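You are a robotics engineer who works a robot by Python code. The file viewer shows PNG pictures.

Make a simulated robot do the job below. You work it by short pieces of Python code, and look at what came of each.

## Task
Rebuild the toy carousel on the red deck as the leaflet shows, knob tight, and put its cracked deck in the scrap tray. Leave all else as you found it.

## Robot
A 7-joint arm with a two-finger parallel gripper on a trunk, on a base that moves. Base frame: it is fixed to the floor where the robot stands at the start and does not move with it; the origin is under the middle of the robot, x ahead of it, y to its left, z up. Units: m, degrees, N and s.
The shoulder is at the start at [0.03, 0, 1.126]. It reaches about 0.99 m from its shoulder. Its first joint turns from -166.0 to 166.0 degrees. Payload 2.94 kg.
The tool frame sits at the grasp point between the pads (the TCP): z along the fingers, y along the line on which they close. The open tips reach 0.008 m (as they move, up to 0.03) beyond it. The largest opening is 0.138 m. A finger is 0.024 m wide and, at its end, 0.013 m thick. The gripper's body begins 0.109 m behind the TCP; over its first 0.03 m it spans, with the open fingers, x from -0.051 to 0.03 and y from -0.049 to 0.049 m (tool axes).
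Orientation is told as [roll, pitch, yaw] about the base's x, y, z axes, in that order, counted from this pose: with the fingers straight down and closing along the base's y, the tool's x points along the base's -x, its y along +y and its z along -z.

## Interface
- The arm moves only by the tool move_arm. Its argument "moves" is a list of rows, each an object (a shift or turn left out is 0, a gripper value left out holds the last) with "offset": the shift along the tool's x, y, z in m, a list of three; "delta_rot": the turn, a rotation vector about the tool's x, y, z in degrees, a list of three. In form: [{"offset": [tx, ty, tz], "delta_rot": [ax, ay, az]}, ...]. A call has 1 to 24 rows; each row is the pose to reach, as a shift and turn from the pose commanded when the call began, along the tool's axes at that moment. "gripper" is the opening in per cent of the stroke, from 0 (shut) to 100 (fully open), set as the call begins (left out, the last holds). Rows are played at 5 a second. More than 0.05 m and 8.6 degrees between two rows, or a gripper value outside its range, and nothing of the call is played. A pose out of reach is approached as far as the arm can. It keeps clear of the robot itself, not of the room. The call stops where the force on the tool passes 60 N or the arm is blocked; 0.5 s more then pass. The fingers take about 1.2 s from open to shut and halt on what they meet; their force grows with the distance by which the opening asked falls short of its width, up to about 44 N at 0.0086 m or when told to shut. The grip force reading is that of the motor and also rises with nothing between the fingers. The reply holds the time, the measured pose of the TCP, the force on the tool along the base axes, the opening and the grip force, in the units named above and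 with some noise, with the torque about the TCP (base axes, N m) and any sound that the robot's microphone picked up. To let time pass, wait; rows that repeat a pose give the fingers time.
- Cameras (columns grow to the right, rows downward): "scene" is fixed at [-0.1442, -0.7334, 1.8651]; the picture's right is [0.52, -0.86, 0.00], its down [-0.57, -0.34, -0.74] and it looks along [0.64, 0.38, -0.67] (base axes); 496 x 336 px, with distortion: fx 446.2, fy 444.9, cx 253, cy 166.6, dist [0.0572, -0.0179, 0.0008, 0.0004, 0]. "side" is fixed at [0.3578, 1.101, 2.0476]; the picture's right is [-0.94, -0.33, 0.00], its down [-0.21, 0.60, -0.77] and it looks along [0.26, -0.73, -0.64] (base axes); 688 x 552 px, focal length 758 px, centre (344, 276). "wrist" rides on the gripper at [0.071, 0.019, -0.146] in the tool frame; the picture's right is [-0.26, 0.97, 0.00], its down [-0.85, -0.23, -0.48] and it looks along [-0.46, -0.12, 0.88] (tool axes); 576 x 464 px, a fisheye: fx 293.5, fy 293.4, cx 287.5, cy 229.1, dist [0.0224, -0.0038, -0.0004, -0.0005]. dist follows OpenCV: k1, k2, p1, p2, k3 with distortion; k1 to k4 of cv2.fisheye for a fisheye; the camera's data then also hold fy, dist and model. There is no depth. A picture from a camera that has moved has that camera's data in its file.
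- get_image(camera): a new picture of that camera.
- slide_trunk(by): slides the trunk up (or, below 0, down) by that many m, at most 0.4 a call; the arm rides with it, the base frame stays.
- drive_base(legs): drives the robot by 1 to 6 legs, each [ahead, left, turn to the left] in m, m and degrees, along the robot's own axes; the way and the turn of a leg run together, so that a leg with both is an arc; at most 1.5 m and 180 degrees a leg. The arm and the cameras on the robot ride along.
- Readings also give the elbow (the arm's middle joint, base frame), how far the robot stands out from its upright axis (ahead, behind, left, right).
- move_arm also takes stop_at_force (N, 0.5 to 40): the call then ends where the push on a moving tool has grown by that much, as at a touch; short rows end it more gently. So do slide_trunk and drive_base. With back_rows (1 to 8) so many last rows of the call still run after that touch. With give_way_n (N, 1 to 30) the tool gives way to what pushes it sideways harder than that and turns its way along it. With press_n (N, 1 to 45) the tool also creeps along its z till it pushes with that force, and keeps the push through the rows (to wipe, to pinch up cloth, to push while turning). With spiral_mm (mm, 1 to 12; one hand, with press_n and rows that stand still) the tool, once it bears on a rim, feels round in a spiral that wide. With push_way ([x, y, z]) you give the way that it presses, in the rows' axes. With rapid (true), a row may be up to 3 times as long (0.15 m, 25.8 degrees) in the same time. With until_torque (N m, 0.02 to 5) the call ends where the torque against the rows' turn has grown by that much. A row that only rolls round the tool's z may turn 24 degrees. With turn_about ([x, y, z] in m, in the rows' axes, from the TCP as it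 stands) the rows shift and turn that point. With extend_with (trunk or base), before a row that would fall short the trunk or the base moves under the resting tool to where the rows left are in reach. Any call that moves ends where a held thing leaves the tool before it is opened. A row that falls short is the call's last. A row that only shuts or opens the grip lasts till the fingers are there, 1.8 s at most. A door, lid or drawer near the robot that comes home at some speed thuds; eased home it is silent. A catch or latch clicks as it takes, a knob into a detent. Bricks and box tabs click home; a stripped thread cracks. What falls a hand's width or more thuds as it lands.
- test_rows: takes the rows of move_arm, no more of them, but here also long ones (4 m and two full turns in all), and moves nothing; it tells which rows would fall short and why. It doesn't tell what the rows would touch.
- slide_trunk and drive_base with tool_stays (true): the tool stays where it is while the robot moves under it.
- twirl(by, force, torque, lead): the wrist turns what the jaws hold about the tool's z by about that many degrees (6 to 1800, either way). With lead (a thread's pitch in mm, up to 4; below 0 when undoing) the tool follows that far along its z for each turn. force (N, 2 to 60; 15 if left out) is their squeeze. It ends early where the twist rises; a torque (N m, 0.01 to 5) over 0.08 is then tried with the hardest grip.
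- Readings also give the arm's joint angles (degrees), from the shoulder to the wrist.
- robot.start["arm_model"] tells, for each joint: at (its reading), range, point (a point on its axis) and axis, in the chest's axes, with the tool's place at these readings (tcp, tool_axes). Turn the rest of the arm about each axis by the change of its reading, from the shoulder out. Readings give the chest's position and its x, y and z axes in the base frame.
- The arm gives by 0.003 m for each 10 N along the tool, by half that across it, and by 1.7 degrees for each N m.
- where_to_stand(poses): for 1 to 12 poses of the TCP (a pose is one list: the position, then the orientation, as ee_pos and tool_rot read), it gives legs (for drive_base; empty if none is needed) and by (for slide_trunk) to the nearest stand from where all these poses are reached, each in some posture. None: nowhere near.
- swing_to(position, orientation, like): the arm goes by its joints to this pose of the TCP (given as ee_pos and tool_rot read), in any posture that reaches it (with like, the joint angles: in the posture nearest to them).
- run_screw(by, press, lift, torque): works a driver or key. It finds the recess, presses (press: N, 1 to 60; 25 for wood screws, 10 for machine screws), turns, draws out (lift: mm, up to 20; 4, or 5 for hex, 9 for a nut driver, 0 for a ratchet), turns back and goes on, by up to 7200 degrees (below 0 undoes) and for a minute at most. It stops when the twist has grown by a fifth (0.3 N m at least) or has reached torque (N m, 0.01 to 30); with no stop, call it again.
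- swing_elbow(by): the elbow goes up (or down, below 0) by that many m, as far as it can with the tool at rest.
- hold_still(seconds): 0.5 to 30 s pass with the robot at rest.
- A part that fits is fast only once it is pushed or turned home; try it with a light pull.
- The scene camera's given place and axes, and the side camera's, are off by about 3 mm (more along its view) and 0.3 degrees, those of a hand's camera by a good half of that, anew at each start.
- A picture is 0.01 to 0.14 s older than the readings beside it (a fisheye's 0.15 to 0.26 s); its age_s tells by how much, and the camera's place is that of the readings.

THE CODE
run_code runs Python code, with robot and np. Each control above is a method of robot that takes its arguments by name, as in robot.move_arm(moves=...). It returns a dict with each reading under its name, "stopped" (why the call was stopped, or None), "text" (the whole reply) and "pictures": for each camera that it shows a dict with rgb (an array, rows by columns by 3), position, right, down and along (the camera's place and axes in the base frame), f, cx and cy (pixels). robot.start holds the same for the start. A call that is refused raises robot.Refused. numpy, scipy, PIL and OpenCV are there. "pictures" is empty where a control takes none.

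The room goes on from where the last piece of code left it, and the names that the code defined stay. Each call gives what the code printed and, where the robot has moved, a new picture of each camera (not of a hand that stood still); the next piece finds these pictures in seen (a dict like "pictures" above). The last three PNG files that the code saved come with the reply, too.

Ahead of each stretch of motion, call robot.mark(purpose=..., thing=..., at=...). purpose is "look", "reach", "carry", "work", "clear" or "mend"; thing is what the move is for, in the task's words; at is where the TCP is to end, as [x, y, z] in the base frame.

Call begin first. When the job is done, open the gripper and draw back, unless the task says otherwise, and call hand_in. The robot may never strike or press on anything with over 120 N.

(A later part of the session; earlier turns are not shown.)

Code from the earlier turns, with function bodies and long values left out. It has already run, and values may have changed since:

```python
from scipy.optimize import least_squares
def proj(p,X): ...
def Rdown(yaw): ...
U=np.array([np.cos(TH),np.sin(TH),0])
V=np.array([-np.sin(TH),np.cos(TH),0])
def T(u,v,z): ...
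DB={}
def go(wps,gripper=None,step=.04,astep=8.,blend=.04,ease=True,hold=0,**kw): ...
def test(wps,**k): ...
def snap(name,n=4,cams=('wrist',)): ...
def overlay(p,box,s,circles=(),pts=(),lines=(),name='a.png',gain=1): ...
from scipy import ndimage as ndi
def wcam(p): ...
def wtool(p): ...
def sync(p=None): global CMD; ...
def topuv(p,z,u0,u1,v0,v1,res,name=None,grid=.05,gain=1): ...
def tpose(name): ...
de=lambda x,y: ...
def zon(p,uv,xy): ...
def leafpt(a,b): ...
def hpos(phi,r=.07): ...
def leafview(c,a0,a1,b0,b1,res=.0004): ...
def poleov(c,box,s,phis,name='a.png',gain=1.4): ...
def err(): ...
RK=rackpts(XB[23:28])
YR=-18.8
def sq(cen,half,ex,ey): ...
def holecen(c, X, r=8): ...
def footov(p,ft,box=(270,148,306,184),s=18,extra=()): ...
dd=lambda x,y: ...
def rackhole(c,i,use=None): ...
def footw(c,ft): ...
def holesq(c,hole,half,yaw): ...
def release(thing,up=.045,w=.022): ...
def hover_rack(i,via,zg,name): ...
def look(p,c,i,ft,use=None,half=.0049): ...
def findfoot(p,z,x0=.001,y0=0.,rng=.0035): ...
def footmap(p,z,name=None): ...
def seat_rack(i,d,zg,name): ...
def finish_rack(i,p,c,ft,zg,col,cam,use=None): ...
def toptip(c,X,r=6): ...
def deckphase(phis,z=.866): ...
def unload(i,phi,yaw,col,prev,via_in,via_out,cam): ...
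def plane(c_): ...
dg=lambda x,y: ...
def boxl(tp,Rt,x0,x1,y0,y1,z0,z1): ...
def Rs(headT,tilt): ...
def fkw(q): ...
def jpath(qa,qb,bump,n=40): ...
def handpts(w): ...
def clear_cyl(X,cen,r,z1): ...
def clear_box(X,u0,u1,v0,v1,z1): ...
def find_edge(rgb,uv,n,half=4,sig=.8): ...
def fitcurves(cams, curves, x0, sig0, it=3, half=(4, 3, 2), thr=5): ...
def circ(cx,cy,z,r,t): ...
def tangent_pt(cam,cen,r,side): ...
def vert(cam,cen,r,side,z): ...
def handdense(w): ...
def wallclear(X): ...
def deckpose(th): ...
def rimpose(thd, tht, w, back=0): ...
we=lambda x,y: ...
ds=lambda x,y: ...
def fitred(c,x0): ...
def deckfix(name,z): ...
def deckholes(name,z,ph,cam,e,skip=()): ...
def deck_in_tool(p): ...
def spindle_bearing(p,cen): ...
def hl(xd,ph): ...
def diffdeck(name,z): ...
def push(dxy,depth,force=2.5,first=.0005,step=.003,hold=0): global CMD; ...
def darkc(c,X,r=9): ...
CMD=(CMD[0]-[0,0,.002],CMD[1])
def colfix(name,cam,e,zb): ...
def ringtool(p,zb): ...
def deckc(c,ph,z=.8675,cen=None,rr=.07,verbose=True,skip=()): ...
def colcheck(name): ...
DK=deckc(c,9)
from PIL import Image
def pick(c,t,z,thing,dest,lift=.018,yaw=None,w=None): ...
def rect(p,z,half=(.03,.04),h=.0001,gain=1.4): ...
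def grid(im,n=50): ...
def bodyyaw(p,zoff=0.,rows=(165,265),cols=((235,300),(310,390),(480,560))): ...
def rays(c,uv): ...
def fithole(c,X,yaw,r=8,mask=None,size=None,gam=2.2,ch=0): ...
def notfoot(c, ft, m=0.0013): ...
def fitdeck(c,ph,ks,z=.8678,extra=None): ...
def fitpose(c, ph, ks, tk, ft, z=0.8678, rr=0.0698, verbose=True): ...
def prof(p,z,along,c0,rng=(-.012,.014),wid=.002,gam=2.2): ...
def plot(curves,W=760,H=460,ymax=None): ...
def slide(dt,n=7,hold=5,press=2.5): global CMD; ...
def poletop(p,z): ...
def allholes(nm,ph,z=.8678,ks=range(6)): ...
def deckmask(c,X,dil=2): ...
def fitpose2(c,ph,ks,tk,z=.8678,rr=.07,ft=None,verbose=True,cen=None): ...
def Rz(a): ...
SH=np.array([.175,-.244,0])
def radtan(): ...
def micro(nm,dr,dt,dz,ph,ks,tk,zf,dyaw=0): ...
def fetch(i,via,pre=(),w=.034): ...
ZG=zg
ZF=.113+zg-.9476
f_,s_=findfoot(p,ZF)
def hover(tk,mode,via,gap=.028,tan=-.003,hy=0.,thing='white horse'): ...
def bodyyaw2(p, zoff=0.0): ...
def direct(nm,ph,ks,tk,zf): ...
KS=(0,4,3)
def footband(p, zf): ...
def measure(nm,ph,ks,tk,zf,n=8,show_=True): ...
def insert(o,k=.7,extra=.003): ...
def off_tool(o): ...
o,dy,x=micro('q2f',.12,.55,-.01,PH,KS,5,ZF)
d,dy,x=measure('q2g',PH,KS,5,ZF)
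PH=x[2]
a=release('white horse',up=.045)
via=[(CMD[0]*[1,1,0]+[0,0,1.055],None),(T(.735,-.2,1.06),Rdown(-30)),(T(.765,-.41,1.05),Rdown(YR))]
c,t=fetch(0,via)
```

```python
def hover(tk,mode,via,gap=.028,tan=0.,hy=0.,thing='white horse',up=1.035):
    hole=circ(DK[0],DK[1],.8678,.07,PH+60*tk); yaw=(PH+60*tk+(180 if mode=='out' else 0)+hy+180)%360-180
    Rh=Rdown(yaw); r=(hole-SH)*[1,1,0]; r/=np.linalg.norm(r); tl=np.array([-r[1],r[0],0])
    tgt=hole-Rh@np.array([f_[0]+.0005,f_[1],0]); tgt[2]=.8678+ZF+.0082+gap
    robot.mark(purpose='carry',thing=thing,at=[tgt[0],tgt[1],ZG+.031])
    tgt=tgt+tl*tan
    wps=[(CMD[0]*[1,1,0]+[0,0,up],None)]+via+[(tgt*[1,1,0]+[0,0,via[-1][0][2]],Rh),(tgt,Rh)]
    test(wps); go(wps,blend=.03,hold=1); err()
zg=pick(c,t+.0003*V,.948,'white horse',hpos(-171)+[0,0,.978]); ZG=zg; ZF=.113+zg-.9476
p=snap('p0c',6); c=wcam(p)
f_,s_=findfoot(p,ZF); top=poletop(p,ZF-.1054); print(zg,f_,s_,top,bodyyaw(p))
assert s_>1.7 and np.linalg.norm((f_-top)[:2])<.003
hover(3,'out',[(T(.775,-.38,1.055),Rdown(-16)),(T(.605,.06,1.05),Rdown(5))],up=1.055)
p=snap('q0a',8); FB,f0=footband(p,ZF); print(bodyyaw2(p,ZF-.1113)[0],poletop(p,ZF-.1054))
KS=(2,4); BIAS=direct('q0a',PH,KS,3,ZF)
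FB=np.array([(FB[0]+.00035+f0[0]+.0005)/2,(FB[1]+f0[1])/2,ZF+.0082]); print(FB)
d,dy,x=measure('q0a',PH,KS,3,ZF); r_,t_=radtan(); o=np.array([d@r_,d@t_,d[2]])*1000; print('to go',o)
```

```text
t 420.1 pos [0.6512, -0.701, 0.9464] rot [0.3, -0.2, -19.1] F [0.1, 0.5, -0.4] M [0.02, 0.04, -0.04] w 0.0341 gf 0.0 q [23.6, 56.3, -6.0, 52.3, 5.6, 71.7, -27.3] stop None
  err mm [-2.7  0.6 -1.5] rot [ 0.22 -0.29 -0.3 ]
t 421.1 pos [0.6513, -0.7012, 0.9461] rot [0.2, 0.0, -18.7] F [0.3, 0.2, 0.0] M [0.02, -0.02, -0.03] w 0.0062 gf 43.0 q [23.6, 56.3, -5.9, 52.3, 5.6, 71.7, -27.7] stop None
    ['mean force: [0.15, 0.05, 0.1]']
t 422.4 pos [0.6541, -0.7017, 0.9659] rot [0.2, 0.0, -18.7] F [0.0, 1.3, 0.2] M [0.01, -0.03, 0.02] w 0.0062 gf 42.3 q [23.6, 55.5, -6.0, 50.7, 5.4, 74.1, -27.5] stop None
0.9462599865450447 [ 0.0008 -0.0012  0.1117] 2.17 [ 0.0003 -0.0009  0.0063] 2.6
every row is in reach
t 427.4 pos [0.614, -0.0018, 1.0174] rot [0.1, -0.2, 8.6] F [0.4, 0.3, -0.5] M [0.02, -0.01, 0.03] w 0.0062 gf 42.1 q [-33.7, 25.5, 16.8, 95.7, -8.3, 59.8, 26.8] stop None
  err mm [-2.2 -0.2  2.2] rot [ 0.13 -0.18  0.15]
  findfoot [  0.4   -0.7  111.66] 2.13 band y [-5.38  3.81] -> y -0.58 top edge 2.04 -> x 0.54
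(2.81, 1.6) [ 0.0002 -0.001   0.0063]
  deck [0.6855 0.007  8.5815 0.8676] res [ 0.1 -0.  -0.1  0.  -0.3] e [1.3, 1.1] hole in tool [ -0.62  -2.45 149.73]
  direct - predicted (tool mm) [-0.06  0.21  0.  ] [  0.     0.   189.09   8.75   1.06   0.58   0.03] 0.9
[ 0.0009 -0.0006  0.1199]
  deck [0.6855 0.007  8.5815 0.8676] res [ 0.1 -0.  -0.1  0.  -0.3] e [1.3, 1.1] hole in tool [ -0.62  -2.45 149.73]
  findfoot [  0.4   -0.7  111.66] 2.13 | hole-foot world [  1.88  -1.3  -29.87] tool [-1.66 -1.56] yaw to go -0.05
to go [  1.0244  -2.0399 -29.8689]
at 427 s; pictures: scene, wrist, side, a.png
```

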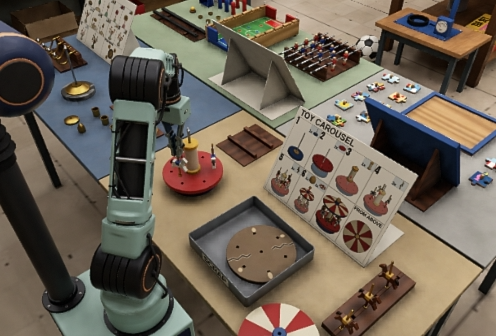

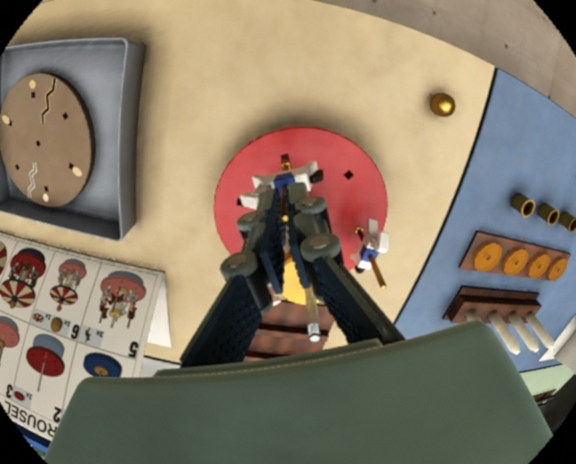

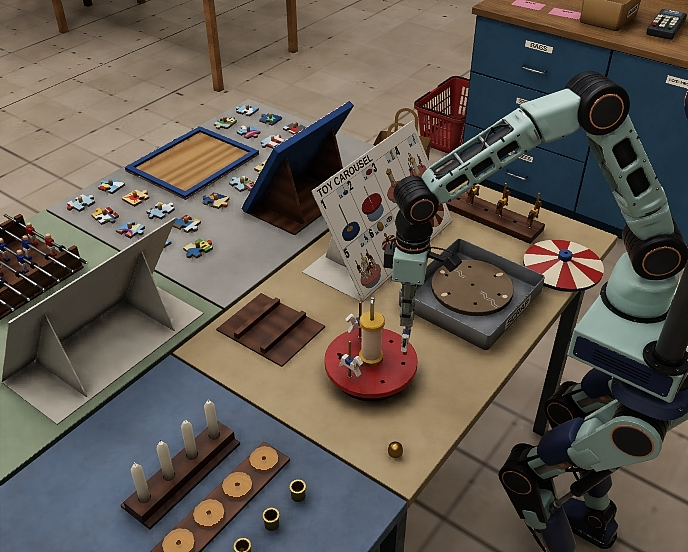

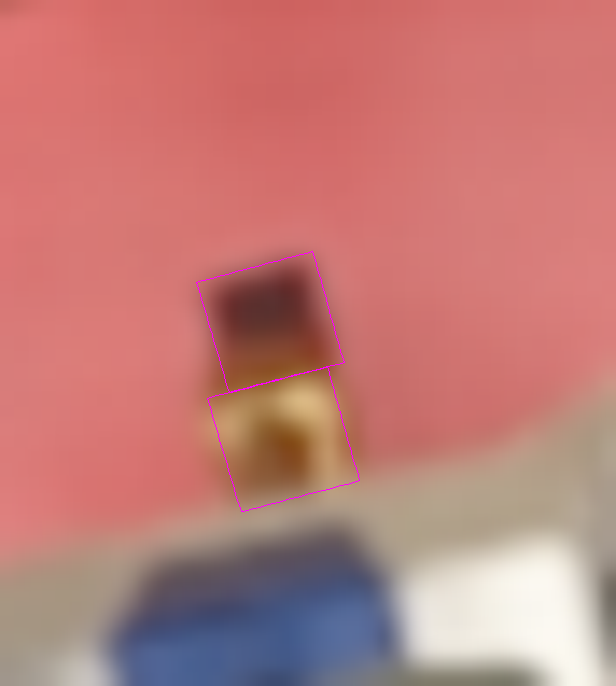

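```python
Image.fromarray(grid(rect(DB['q0a_wr'],.065))).save('b.png')
FB[1]=-.0007; BIAS=np.array([-.00008,.0001,0]); PH=x[2]
o,dy,x=micro('q0b',o[0],o[1]*.85,o[2]+6.5,PH,KS,3,ZF,dyaw=2.7)
```

```text
t 429.1 pos [0.6163, -0.003, 0.9923] rot [0.1, -0.1, 11.0] F [-0.7, -0.3, -0.1] M [-0.01, -0.04, 0.0] w 0.0062 gf 43.1 q [-33.6, 27.8, 16.8, 96.8, -9.3, 56.7, 25.0] stop None
    ['mean force: [0.07, 0.1, -0.33]']
  deck [0.6842 0.0064 8.311  0.8675] res [ 0.2 -0.  -0.2  0.1 -0.5] e [1.6, 1.6] hole in tool [  2.13  -0.64 124.86]
  findfoot [  0.5   -1.   111.66] 2.19 | hole-foot world [-1.16 -0.06 -5.  ] tool [1.15 0.16] yaw to go -2.68
  to go rad,tan,z [-1.05  0.5  -5.  ]
at 429 s; pictures: scene, wrist, side, b.png, a.png
```

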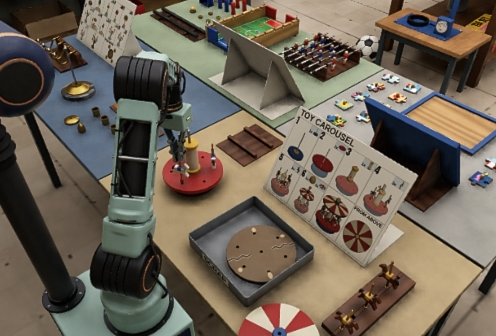

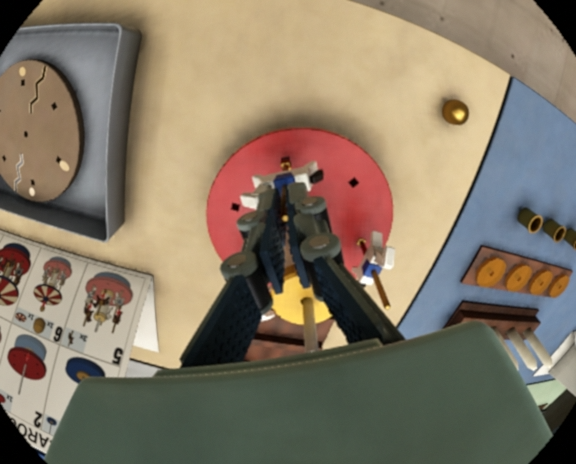

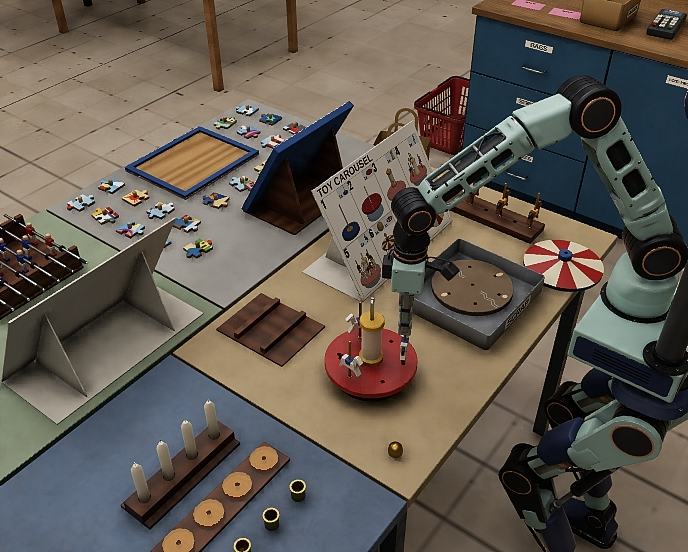

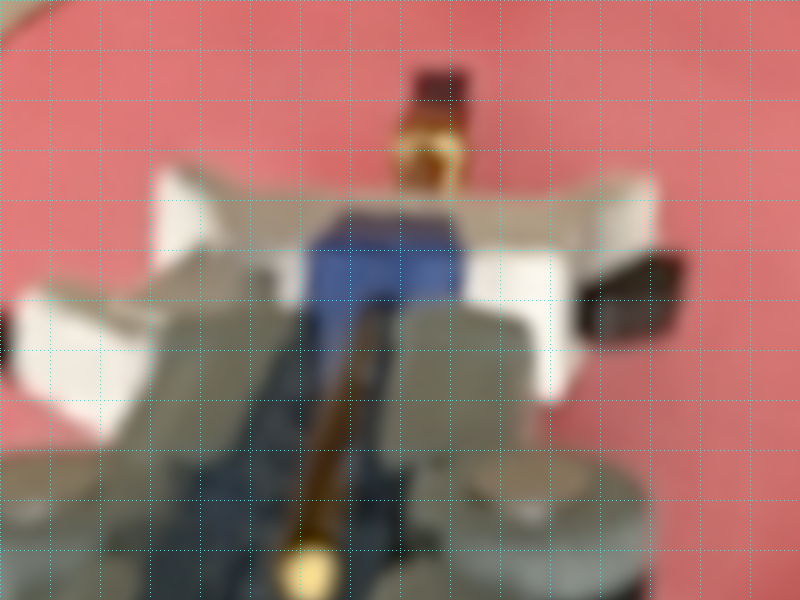

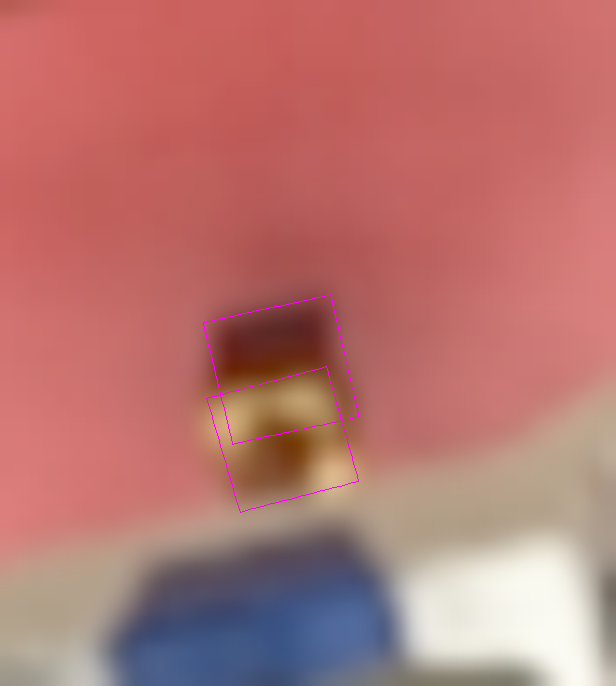

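```python
FB[1]=-.0008
o,dy,x=micro('q0c',-.85,.35,-3.9,PH,KS,3,ZF)
if off_tool(o)<.5:
    ok=insert(o,k=.6); d,dy,x=measure('q0d',PH,KS,3,ZF)
```

```text
t 429.8 pos [0.6163, -0.0032, 0.9894] rot [0.1, -0.1, 10.9] F [-0.7, 0.1, 0.0] M [0.03, -0.01, 0.0] w 0.0062 gf 42.7 q [-33.6, 28.0, 16.7, 97.0, -9.3, 56.3, 25.1] stop None
    ['mean force: [0.01, 0.15, -0.45]']
  deck [0.6847 0.0057 8.4024 0.868 ] res [-0.1  0.   0.1 -0.   0.3] e [1.0, 1.5] hole in tool [  1.93  -1.07 121.16]
  findfoot [  0.6   -1.   111.66] 2.19 | hole-foot world [-0.9  -0.35 -1.3 ] tool [ 0.95 -0.17] yaw to go -2.58
  to go rad,tan,z [-0.96  0.13 -1.3 ]
at 430 s; pictures: scene, wrist, side, a.png
```

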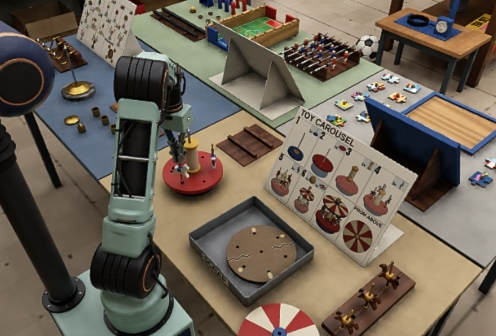

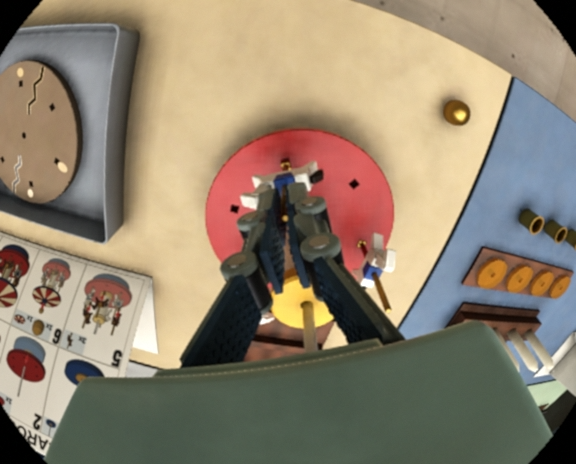

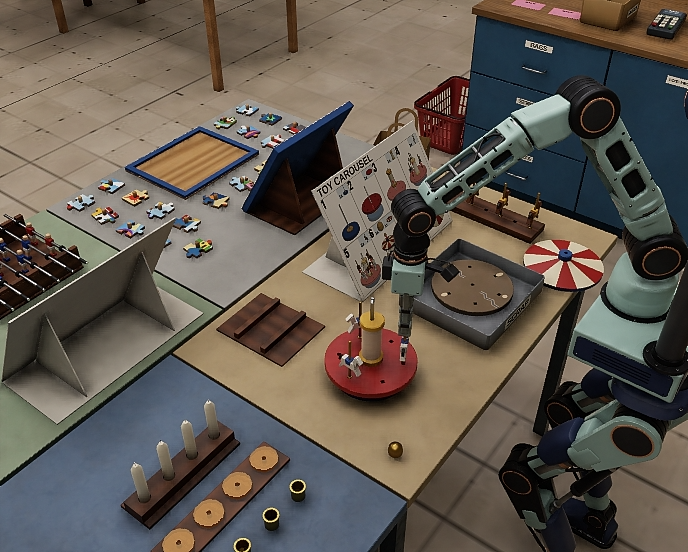

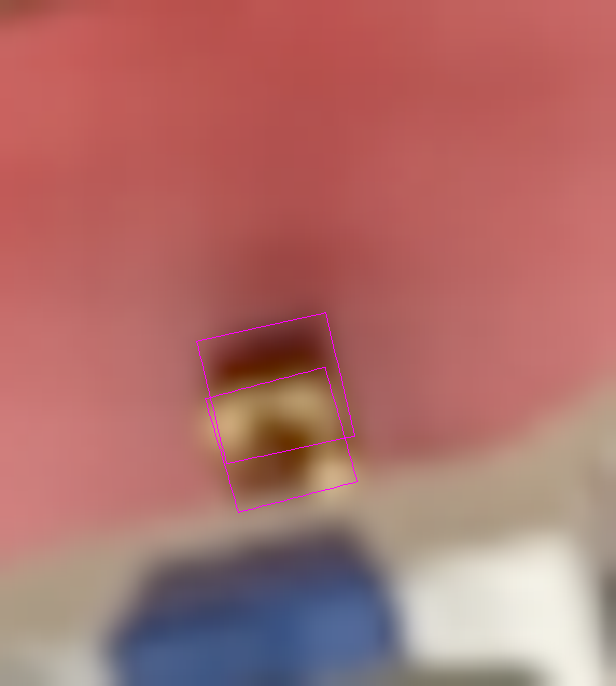

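```python
o,dy,x=micro('q0d',-.65,.1,-.5,PH,KS,3,ZF)
if off_tool(o)<.5:
    ok=insert(o,k=.6); d,dy,x=measure('q0e',PH,KS,3,ZF)
```

```text
t 430.5 pos [0.6165, -0.0034, 0.989] rot [0.2, -0.1, 11.0] F [0.3, 0.0, -1.0] M [-0.01, 0.05, 0.03] w 0.0062 gf 42.8 q [-33.6, 27.9, 16.8, 97.2, -9.3, 56.2, 25.1] stop None
    ['mean force: [0.02, 0.06, 0.31]']
  deck [0.6846 0.0062 8.4119 0.8674] res [ 0.3 -0.  -0.3  0.1 -0.7] e [1.1, 1.5] hole in tool [  1.17  -0.69 121.37]
  findfoot [  0.6   -1.   111.66] 2.22 | hole-foot world [-0.23  0.17 -1.51] tool [0.19 0.21] yaw to go -2.6
  to go rad,tan,z [-0.12  0.26 -1.51]
  push: went 0.0129 stopped True pos [0.6152, -0.0046, 0.9754] F [0.4, -0.6, 0.5] M [0.0, -0.04, -0.02] w 0.0062 t 432.8 []
  z 0.9758 seat 0.9773
  deck [0.6847 0.0065 8.4176 0.8671] res [ 0.4 -0.1 -0.5  0.2 -1.1] e [1.3, 2.1] hole in tool [ -0.44  -0.49 108.23]
  findfoot [ -1.8   -1.4  111.66] 2.08 | hole-foot world [ 1.3   0.64 11.63] tool [-1.39  0.38] yaw to go -2.59
at 433 s; pictures: scene, wrist, side, a.png
```

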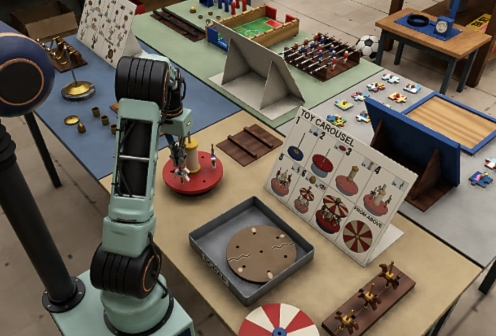

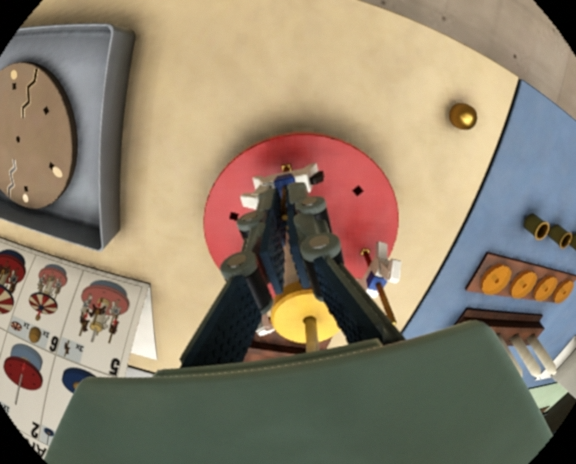

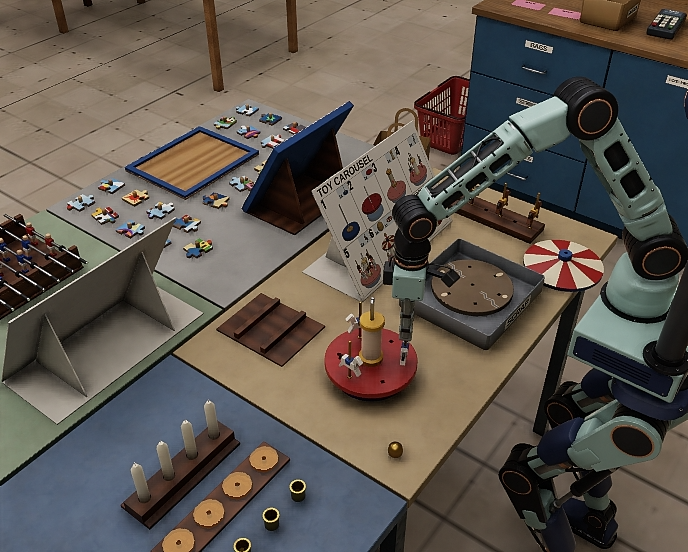

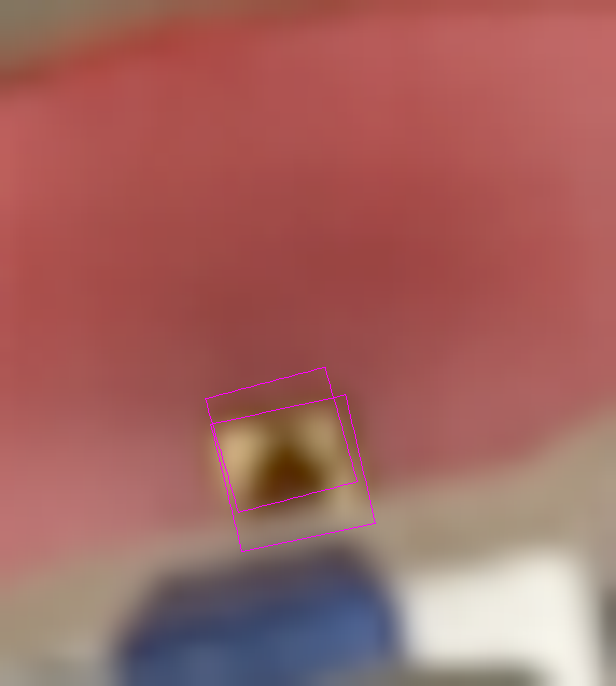

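```python
PH=x[2]
def rimpts(c,cen,z,R0):
    im=(c['rgb']/255.)**2.2; s=np.arange(-.006,.0061,.0002); out=[]
    for a in np.arange(0,360,2.):
        e=np.array([np.cos(np.radians(a)),np.sin(np.radians(a)),0]); P=np.array([cen[0],cen[1],z])+(R0+s)[:,None]*e; uv=proj(c,P)
        if uv.min()<3 or uv[:,0].max()>572 or uv[:,1].max()>460: continue
        v=np.stack([ndi.map_coordinates(im[...,k],[uv[:,1],uv[:,0]],order=1) for k in range(3)],-1)
        i_,o_=v[:8].mean(0),v[-8:].mean(0)
        if not(i_[1]<.33*i_[0] and i_[0]>.15 and .55*o_[0]<o_[1]<.9*o_[0] and o_[2]<.75*o_[1] and o_[1]>.18): continue
        G_=v[:,1]; dg=np.gradient(G_); j=dg.argmax()
        if j<12 or j>len(s)-13: continue
        lo,hi=G_[j-11],G_[j+11]
        if hi-lo<.65*(o_[1]-i_[1]): continue
        w=np.clip(dg[j-8:j+9]-.3*dg[j],0,None); sj=(w*s[j-8:j+9]).sum()/w.sum()
        out.append(proj(c,np.array([cen[0],cen[1],z])+(R0+sj)*e))
    return np.array(out)
def rimres(c,D,x,R0,th):
    o=np.array(c['position']); r=[]
    for z in (x[3],x[3]-th):
        P=o+D*((z-o[2])/D[:,2])[:,None]; r.append(np.hypot(P[:,0]-x[0],P[:,1]-x[1])-R0)
    return np.minimum(*r)
data=[]
for nm,ks,ph in (('q4a',(0,1,2,5),9),('q4b',(0,2,5),9),('q4c',(0,2,5),9),('q4l',(0,2,5),8.4),('q2a',(0,3,4,5),8.4),('q2b',(0,3,4),8.4),('q2d',(0,3,4),8.4),('q0a',(2,4),8.4),('q0b',(2,4),8.4),('q0c',(2,4),8.4),('q0d',(2,4),8.4)):
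    cc=wcam(DB[nm+'_wr']); tk={'4':1,'2':5,'0':3}[nm[1]]; x_,H_,ht=fitpose2(cc,ph,ks,tk,ft=np.array([0,-.001,.111]),verbose=False)
    uv=rimpts(cc,x_,x_[3],.1); 
    if len(uv)<10: uv=rimpts(cc,x_,x_[3],.095)
    D=rays(cc,uv); s=least_squares(lambda y:rimres(cc,D,[y[0],y[1],0,x_[3]],y[2],y[3])*1e3,[x_[0],x_[1],.097,.011],loss='soft_l1',f_scale=.2,x_scale=.001)
    data.append((nm,cc,D,x_,tk,ks)); print(nm,len(uv),'cen diff tool',(cc['Rt'].T@np.r_[s.x[:2]-x_[:2],0]*1000).round(2)[:2],'R',s.x[2].round(5),'th',s.x[3].round(4),'rms',np.median(np.abs(s.fun)).round(2))
```

```text
q4a 133 cen diff tool [0.7 0.1] R 0.10004 th 0.0046 rms 0.13
q4b 126 cen diff tool [0.77 0.04] R 0.09984 th 0.004 rms 0.11
q4c 126 cen diff tool [0.78 0.09] R 0.0998 th 0.0049 rms 0.11
q4l 116 cen diff tool [0.88 0.04] R 0.09979 th 0.0053 rms 0.1
q2a 121 cen diff tool [0.03 0.24] R 0.09983 th 0.011 rms 0.08
q2b 117 cen diff tool [-0.03  0.04] R 0.09977 th 0.011 rms 0.08
q2d 116 cen diff tool [0.04 0.06] R 0.09981 th 0.011 rms 0.09
q0a 80 cen diff tool [0.97 0.06] R 0.09981 th 0.0045 rms 0.13
q0b 79 cen diff tool [1.04 0.25] R 0.09981 th 0.0052 rms 0.1
q0c 76 cen diff tool [1.06 0.22] R 0.09979 th 0.0023 rms 0.09
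q0d 76 cen diff tool [0.95 0.13] R 0.0998 th 0.0096 rms 0.1
at 433 s; pictures: none, as the robot has not moved
```

```python
cu=[]
for nm,cc,D,x_,tk,ks in data:
    if nm not in ('q4a','q4c','q4l','q0b','q0d','q2d'): continue
    o_=np.array(cc['position']); P=o_+D*((x_[3]-o_[2])/D[:,2])[:,None]; q=(P-[x_[0],x_[1],x_[3]])@cc['Rt']
    an=np.degrees(np.arctan2(q[:,1],q[:,0])); rr_=np.hypot(q[:,0],q[:,1])*1000-97; i=np.argsort(an); cu.append((an[i]/10,rr_[i],nm))
Image.fromarray(plot(cu,W=1400,H=600,ymax=6)).save('a.png')
overlay(wcam(DB['q0d_wr']),(190,110,410,330),5,name='b.png',gain=1.3)
```

```text
at 433 s; pictures: a.png, b.png
```

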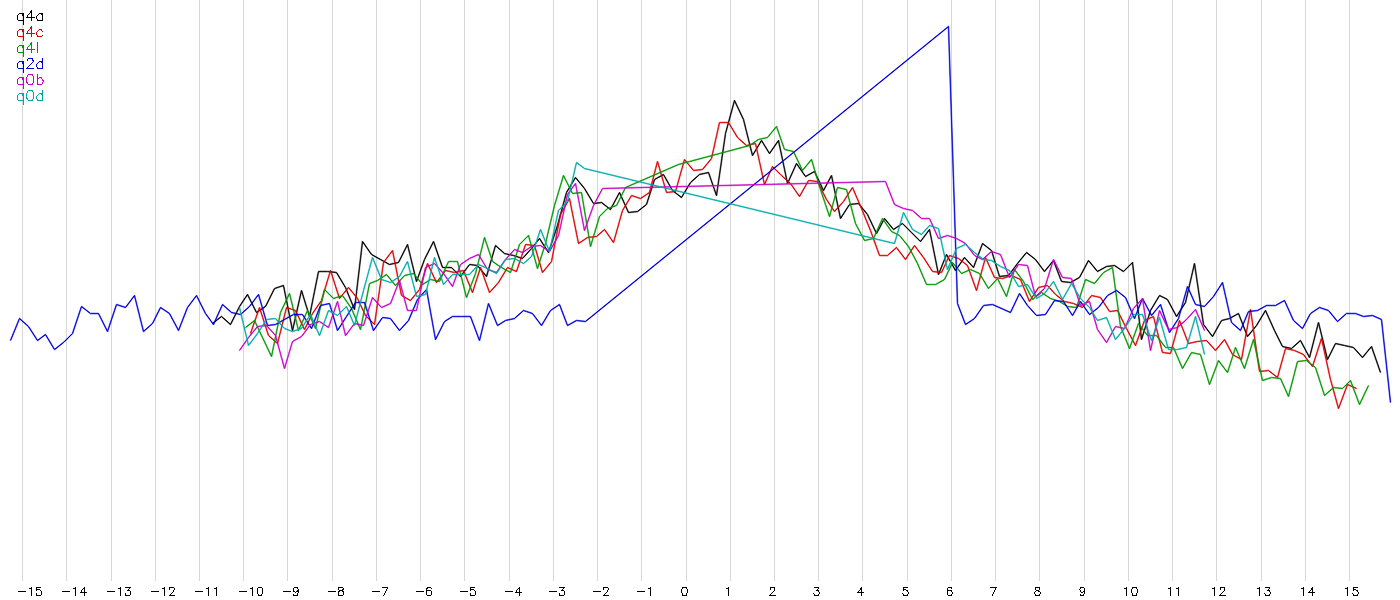

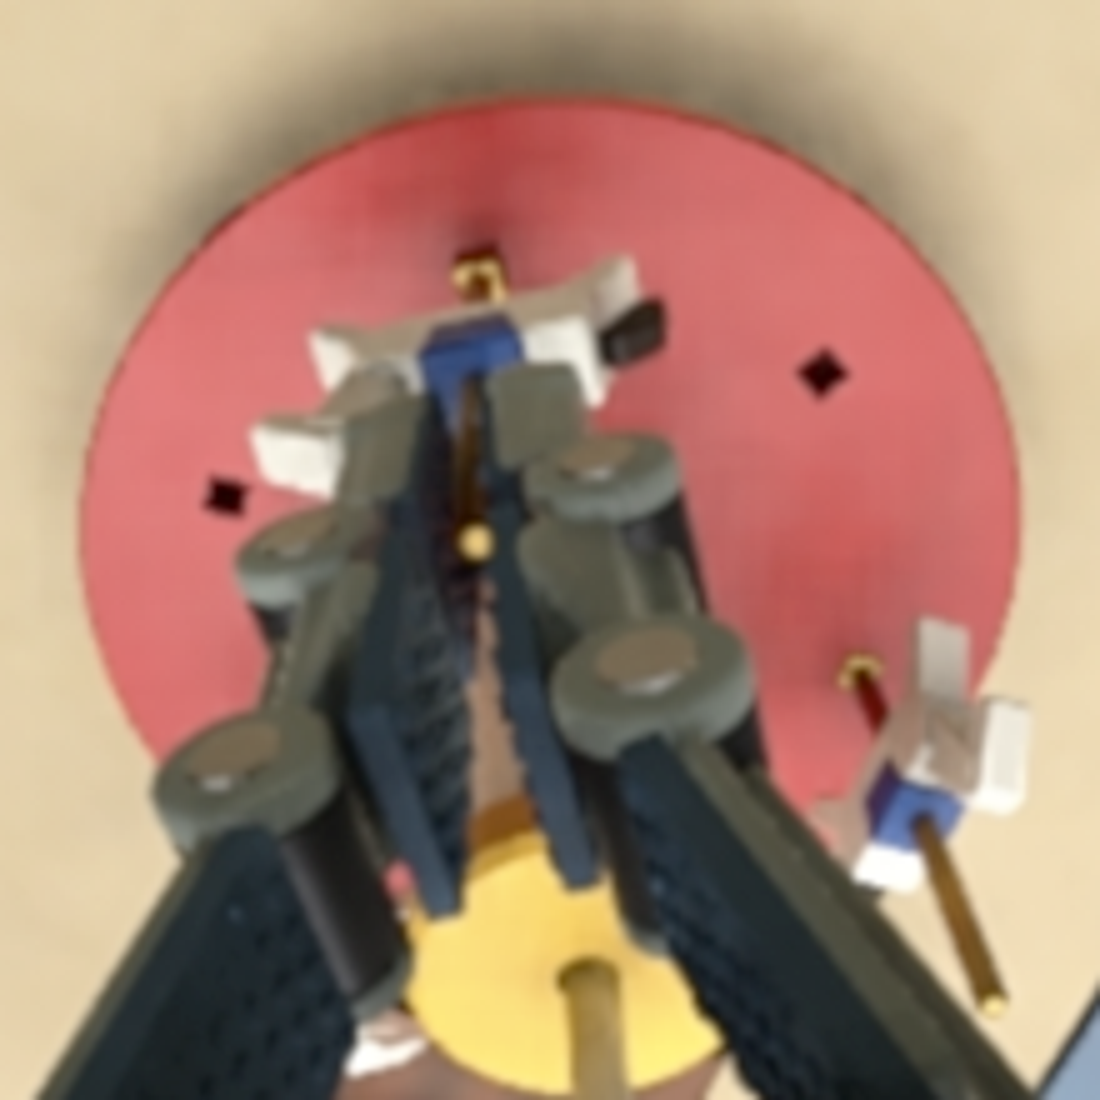

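```python
def rimres2(c,D,x,q):
    o=np.array(c['position']); r=[]
    for z in (x[3]-q[1],x[3]-q[2]):
        P=o+D*((z-o[2])/D[:,2])[:,None]; r.append(np.hypot(P[:,0]-x[0],P[:,1]-x[1])-q[0])
    return np.minimum(*r)
s=least_squares(lambda q:np.concatenate([rimres2(cc,D,x_,q)*1e3 for nm,cc,D,x_,tk,ks in data]),[.1003,.0015,.008],loss='soft_l1',f_scale=.2,x_scale=.001); RIM=s.x; print(RIM,np.median(np.abs(s.fun)))
def fitrim(c,ph,ks,tk,z=.8678,ft=None,verbose=True,phsd=.08):
    x0=np.array([DK[0],DK[1],ph,z])
    for it in range(2):
        uv=rimpts(c,x0,z,.1); D=rays(c,uv); q=[]
        if it:
            for k in ks:
                X=circ(x0[0],x0[1],x0[3],.07,x0[2]+60*k)
                for i2 in range(2): X,x2,e=fithole(c,X,x0[2]+60*k,size=8.8,r=7,mask=notfoot(c,ft) if k==tk else deckmask(c,X))
                q.append((k,proj(c,X),e))
        def f(x):
            r=rimres2(c,D,x,RIM)/.00015; r=np.sign(r)*np.sqrt(2*(np.sqrt(1+r*r)-1))/2.5
            return np.r_[r,np.concatenate([[]]+[(proj(c,circ(x[0],x[1],x[3],.07,x[2]+60*k))-uv)/(.14*max(1,e/2)) for k,uv,e in q]),(x[2]-ph)/phsd,(x[3]-z)/.0006]
        s=least_squares(f,x0,x_scale=[.001,.001,1,.001]); x0=s.x
    x=x0; H_=circ(x[0],x[1],x[3],.07,x[2]+60*tk); ht=c['Rt'].T@(H_-c['tp'])
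    if verbose: print('  rim deck',x.round(4),'n',len(D),'res',s.fun[len(D):].round(1),'hole in tool',(ht*1000).round(2))
    return x,H_,ht
for nm,cc,D,x_,tk,ks in data:
    ph={'4':8.97 if nm!='q4l' else 8.35,'2':8.4,'0':8.42}[nm[1]]
    H0=circ(x_[0],x_[1],x_[3],.07,x_[2]+60*tk); x1,H1,ht=fitrim(cc,ph,(),tk,verbose=False)
    print(nm,(cc['Rt'].T@(H1-H0)*1000).round(2))
```

```text
[0.1005 0.0017 0.006 ] 0.1251999306789084
q4a [ 0.14  0.02 -0.47]
q4b [-0.09 -0.19 -0.14]
q4c [-0.07 -0.11 -0.  ]
q4l [-0.02 -0.02  0.01]
q2a [0.05 0.2  0.02]
q2b [-0.04 -0.09  0.1 ]
q2d [ 0.03 -0.14 -0.03]
q0a [0.05 0.13 0.19]
q0b [ 0.16 -0.03 -0.02]
q0c [0.1  0.04 0.05]
q0d [ 0.09 -0.03 -0.01]
at 433 s; pictures: none, as the robot has not moved
```

```python
a=release('white horse',up=.045)
via=[(CMD[0]*[1,1,0]+[0,0,1.06],None),(T(.69,-.40,1.055),Rdown(YR))]
test([(a,None)]+via+[(RK[3]+[0,0,1.02],Rdown(YR)),(RK[3]+[0,0,.947],Rdown(YR))])
go([(a,None)],step=.025,ease=False)
c,t=fetch(3,via)
```

```text
every row is in reach
t 434.4 pos [0.6161, -0.0047, 1.0208] rot [0.2, -0.1, 11.0] F [0.2, -0.4, 0.5] M [-0.04, -0.01, 0.0] w 0.0221 gf 0.0 q [-33.1, 25.7, 17.2, 95.1, -8.4, 60.4, 24.2] stop None
t 438.8 pos [0.5212, -0.658, 0.982] rot [0.2, 0.0, -18.6] F [-0.9, 0.8, -0.5] M [-0.01, 0.02, -0.01] w 0.0339 gf 0.0 q [25.2, 33.2, -10.4, 88.8, 6.7, 58.6, -36.3] stop None
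  err mm [-2.7 -0.9  0.3] rot [ 0.19 -0.06  0.2 ]
top - hole uv mm [ 0.4 -2.1] tool - hole [-3.1 -0.9]
at 439 s; pictures: scene, wrist, side, b.png
```

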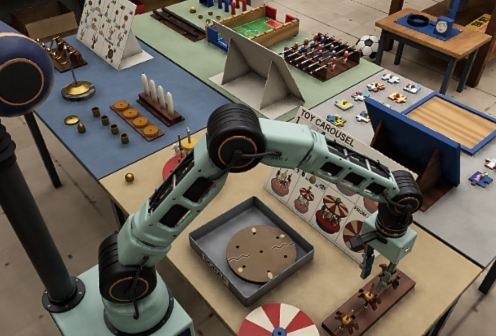

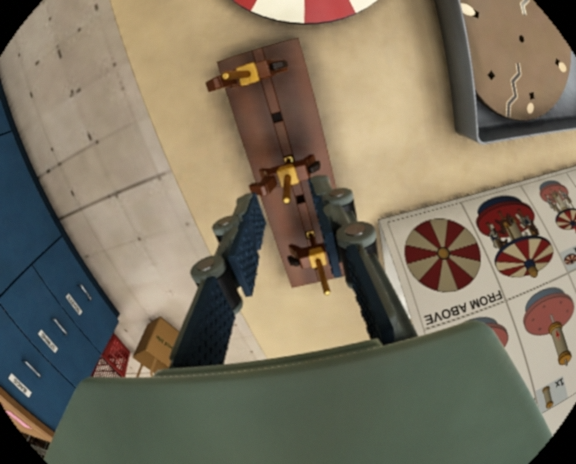

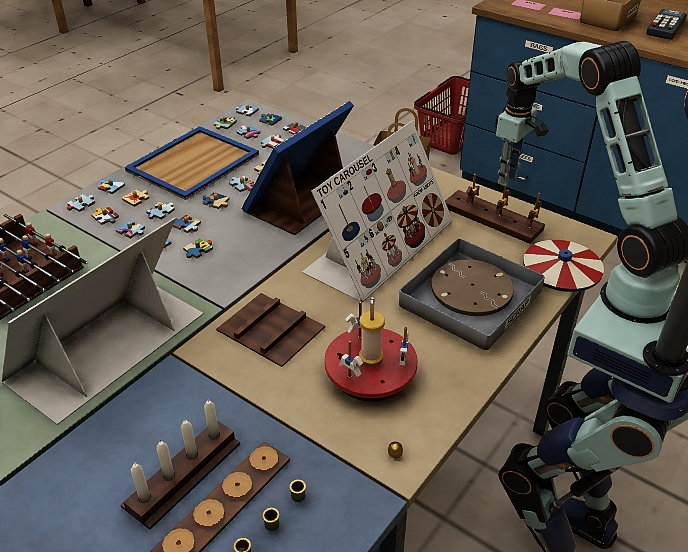

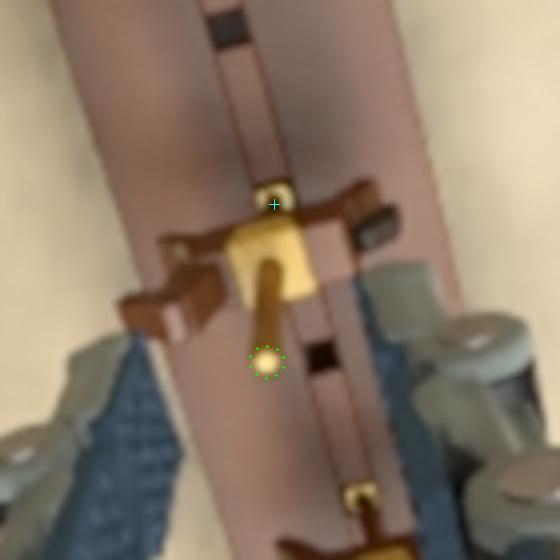

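```python
t2=RK[3]+.0003*U+.0003*V+[0,0,.94]
zg=pick(c,t2,.9475,'brown horse',hpos(-111)+[0,0,.978]); ZG=zg; ZF=.113+zg-.9476
p=snap('p3c',6); c=wcam(p)
f_,s_=findfoot(p,ZF); top=poletop(p,ZF-.1054); print(zg,f_,s_,top,bodyyaw(p))
assert s_>1.7 and np.linalg.norm((f_-top)[:2])<.003
hover(4,'out',[(T(.685,-.38,1.055),Rdown(-10)),(T(.648,.07,1.055),Rdown(66))],up=1.04,thing='brown horse',gap=.031)
p=snap('q3a',8); FB,f0=footband(p,ZF); print(bodyyaw2(p,ZF-.1113),poletop(p,ZF-.1054))
c=wcam(p); x,H_,ht=fitrim(c,PH,(4,2),4,ft=f0,phsd=2); x,H_,ht=fitrim(c,PH,(4,),4,ft=f0,phsd=2)
Image.fromarray(grid(rect(p,.065))).save('b.png')
Image.fromarray(footov(p,f0,box=(266,135,310,184),s=14,extra=holesq(c,H_,.0044,x[2]+240))).save('a.png')
```

```text
t 440.2 pos [0.5273, -0.6574, 0.9458] rot [0.2, 0.0, -18.6] F [-0.1, 0.3, 0.2] M [0.0, -0.01, -0.01] w 0.0339 gf 0.0 q [24.9, 36.4, -9.8, 89.8, 7.2, 54.5, -36.0] stop None
  err mm [ 0.4  0.4 -1.2] rot [ 0.19 -0.06  0.2 ]
t 440.9 pos [0.5272, -0.6574, 0.9457] rot [0.2, 0.0, -18.6] F [-1.0, 0.6, 0.0] M [0.0, 0.0, -0.02] w 0.0062 gf 39.9 q [24.9, 36.4, -9.8, 89.9, 7.2, 54.4, -36.0] stop None
    ['mean force: [0.24, 0.14, -0.14]']
t 442.1 pos [0.5251, -0.6567, 0.964] rot [0.2, 0.0, -18.6] F [0.4, 0.5, -0.6] M [-0.03, 0.0, -0.01] w 0.0062 gf 43.0 q [24.9, 34.7, -10.0, 89.4, 6.9, 56.5, -35.9] stop None
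0.9459138503879365 [ 0.0023 -0.0011  0.1113] 2.21 [ 0.0024 -0.0006  0.0059] -0.7
every row is in reach
t 446.6 pos [0.6565, -0.0568, 1.0202] rot [-0.2, -0.2, 68.2] F [0.3, 1.3, -1.6] M [0.01, 0.01, -0.01] w 0.0062 gf 42.6 q [-23.3, 28.2, 21.3, 92.0, -11.3, 61.7, -38.2] stop None
  err mm [-2.1 -1.6  1.8] rot [ 0.11 -0.26 -0.22]
  findfoot [  2.4   -0.8  111.31] 2.13 band y [-5.48  3.26] -> y -0.91 top edge 4.26 -> x 2.76
[(5.66, 9.5), (-0.01, 1.0)] [ 0.0026 -0.0008  0.0059]
  rim deck [0.6852 0.0057 8.3766 0.8685] n 94 res [ 0.1 -1.   1.1 -0.1 -0.   1.1] hole in tool [  2.05  -3.09 151.69]
  rim deck [0.6851 0.0057 8.4701 0.8685] n 94 res [-0.3 -1.   0.   1.1] hole in tool [  2.07  -3.14 151.7 ]
at 447 s; pictures: scene, wrist, side, b.png, a.png
```

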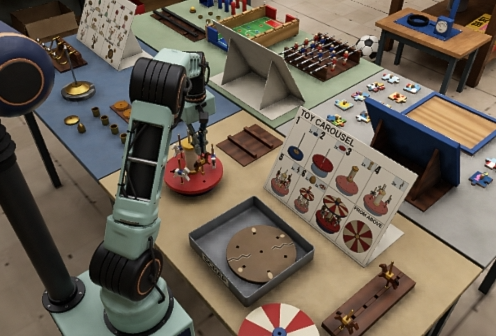

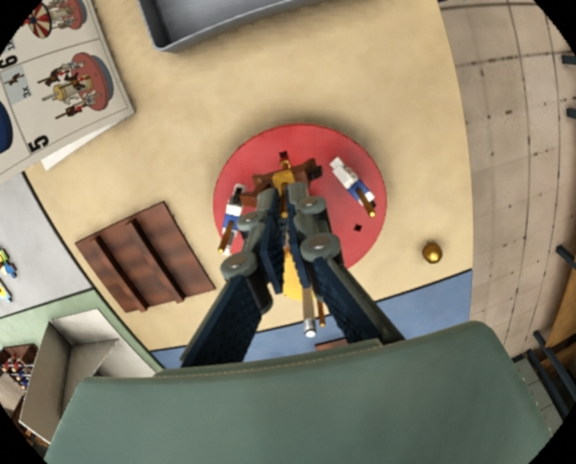

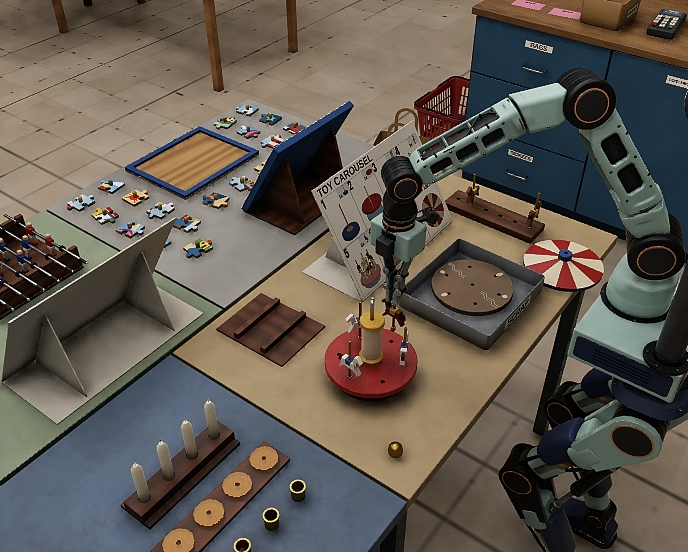

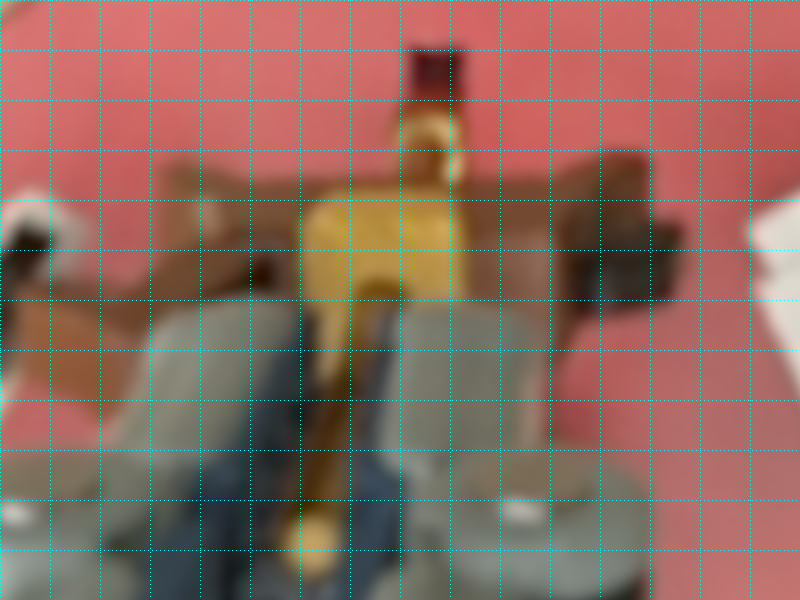

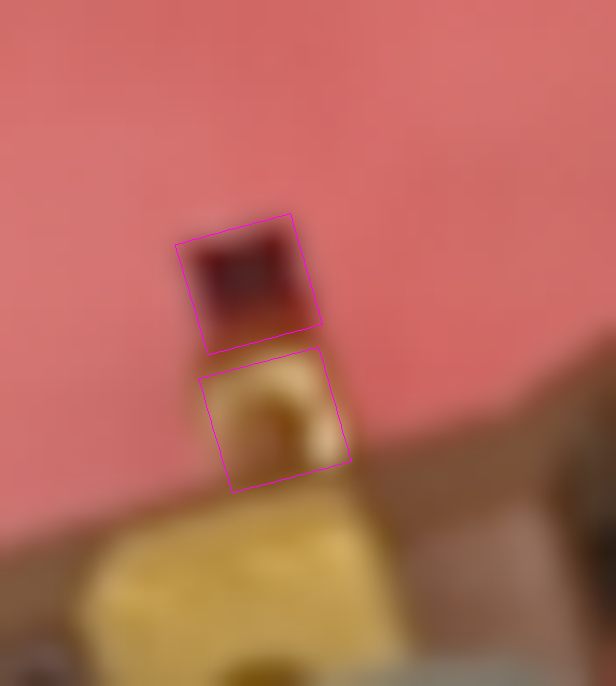

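```python
PH=8.42; FIT=fitrim; KS=(2,); FB=np.array([.0030,-.00085,ZF+.0082])
def direct(nm,ph,ks,tk,zf):
    p=DB[nm+'_wr']; c=wcam(p); f_,s_=findfoot(p,zf); x,H_,ht=FIT(c,ph,ks,tk,ft=f_)
    X=H_
    for it in range(2): X,x2,e=fithole(c,X,x[2]+60*tk,size=8.8,r=7,mask=notfoot(c,f_))
    b=c['Rt'].T@(X-H_); print('  direct - predicted (tool mm)',(b*1000).round(2),x2.round(2),round(e,1)); return b
BIAS=direct('q3a',PH,KS,4,ZF)*.7
d,dy,x=measure('q3a',PH,KS,4,ZF); r_,t_=radtan(); o=np.array([d@r_,d@t_,d[2]])*1000; print('to go',o)
def home(nm,o,tk,dyaw=0.):
    o,dy,x=micro(nm+'b',o[0]*.85,o[1]*.85,o[2]+6.,PH,KS,tk,ZF,dyaw=dyaw)
    assert off_tool(o)<2.5 and o[2]<-2.5
    o,dy,x=micro(nm+'c',o[0]*.9,o[1]*.9,o[2]+1.2,PH,KS,tk,ZF)
    for s in 'de':
        if off_tool(o)<.5: break
        assert off_tool(o)<2
        o,dy,x=micro(nm+s,o[0]*.7,o[1]*.7,min(-.01,o[2]+.9),PH,KS,tk,ZF)
    if off_tool(o)<.55:
        ok=insert(o,k=.6); measure(nm+'z',PH,KS,tk,ZF); return ok,o
    return None,o
ok,o=home('q3',o,4); print(ok,o)
```

```text
rim deck [0.6852 0.0057 8.383  0.8685] n 94 res [ 1.2 -0.4 -0.5  1.1] hole in tool [  2.1   -3.07 151.69]
  direct - predicted (tool mm) [-0.18 -0.08  0.  ] [ -0.    -0.   247.89   8.84   1.     0.55   0.03] 0.8
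  rim deck [0.6852 0.0057 8.383  0.8685] n 94 res [ 1.2 -0.4 -0.5  1.1] hole in tool [  2.1   -3.07 151.69]
  findfoot [  2.4   -0.8  111.31] 2.13 | hole-foot world [  2.64   0.19 -32.17] tool [-1.15 -2.38] yaw to go 0.15
to go [  2.5236  -0.7824 -32.166 ]
t 448.5 pos [0.6599, -0.0555, 0.9914] rot [-0.2, -0.1, 68.2] F [0.4, 1.0, -0.7] M [0.02, 0.0, 0.01] w 0.0062 gf 42.5 q [-23.8, 30.7, 20.7, 93.0, -12.3, 58.4, -37.5] stop None
    ['mean force: [-0.23, -0.17, -0.15]']
  rim deck [0.6841 0.007  8.418  0.8673] n 92 res [ 1.   0.4 -0.  -0.9] hole in tool [  3.63   0.38 124.59]
  findfoot [  2.5   -1.   111.31] 2.24 | hole-foot world [-1.26 -0.02 -5.08] tool [0.49 1.16] yaw to go 0.14
  to go rad,tan,z [-1.18  0.44 -5.08]
t 449.2 pos [0.6593, -0.0551, 0.9894] rot [-0.2, -0.1, 68.2] F [-0.1, -0.1, -0.1] M [0.01, 0.0, 0.02] w 0.0062 gf 43.2 q [-23.9, 30.7, 20.7, 93.5, -12.4, 57.8, -37.3] stop None
    ['mean force: [-0.44, -0.19, -0.76]']
  rim deck [0.6847 0.0068 8.4091 0.8678] n 95 res [ 0.4 -0.1 -0.1 -0. ] hole in tool [  3.54  -0.98 121.21]
  findfoot [  2.5   -1.1  111.31] 2.24 | hole-foot world [ 0.03 -0.45 -1.69] tool [ 0.41 -0.2 ] yaw to go 0.15
  to go rad,tan,z [-0.13 -0.43 -1.69]
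  push: went 0.0118 stopped True pos [0.6588, -0.056, 0.9772] F [0.0, 0.1, 0.3] M [0.04, -0.01, 0.02] w 0.0062 t 451.6 []
  z 0.9771 seat 0.9769
  rim deck [0.685  0.0059 8.4135 0.8681] n 89 res [ 1.7  0.6 -0.1  0.4] hole in tool [  3.04  -0.88 109.03]
  findfoot [  2.2   -1.1  111.31] 2.12 | hole-foot world [ 0.08  0.04 10.48] tool [-0.06 -0.06] yaw to go 0.14
True [-0.1341 -0.4318 -1.6937]
at 452 s; pictures: scene, wrist, side, a.png
```

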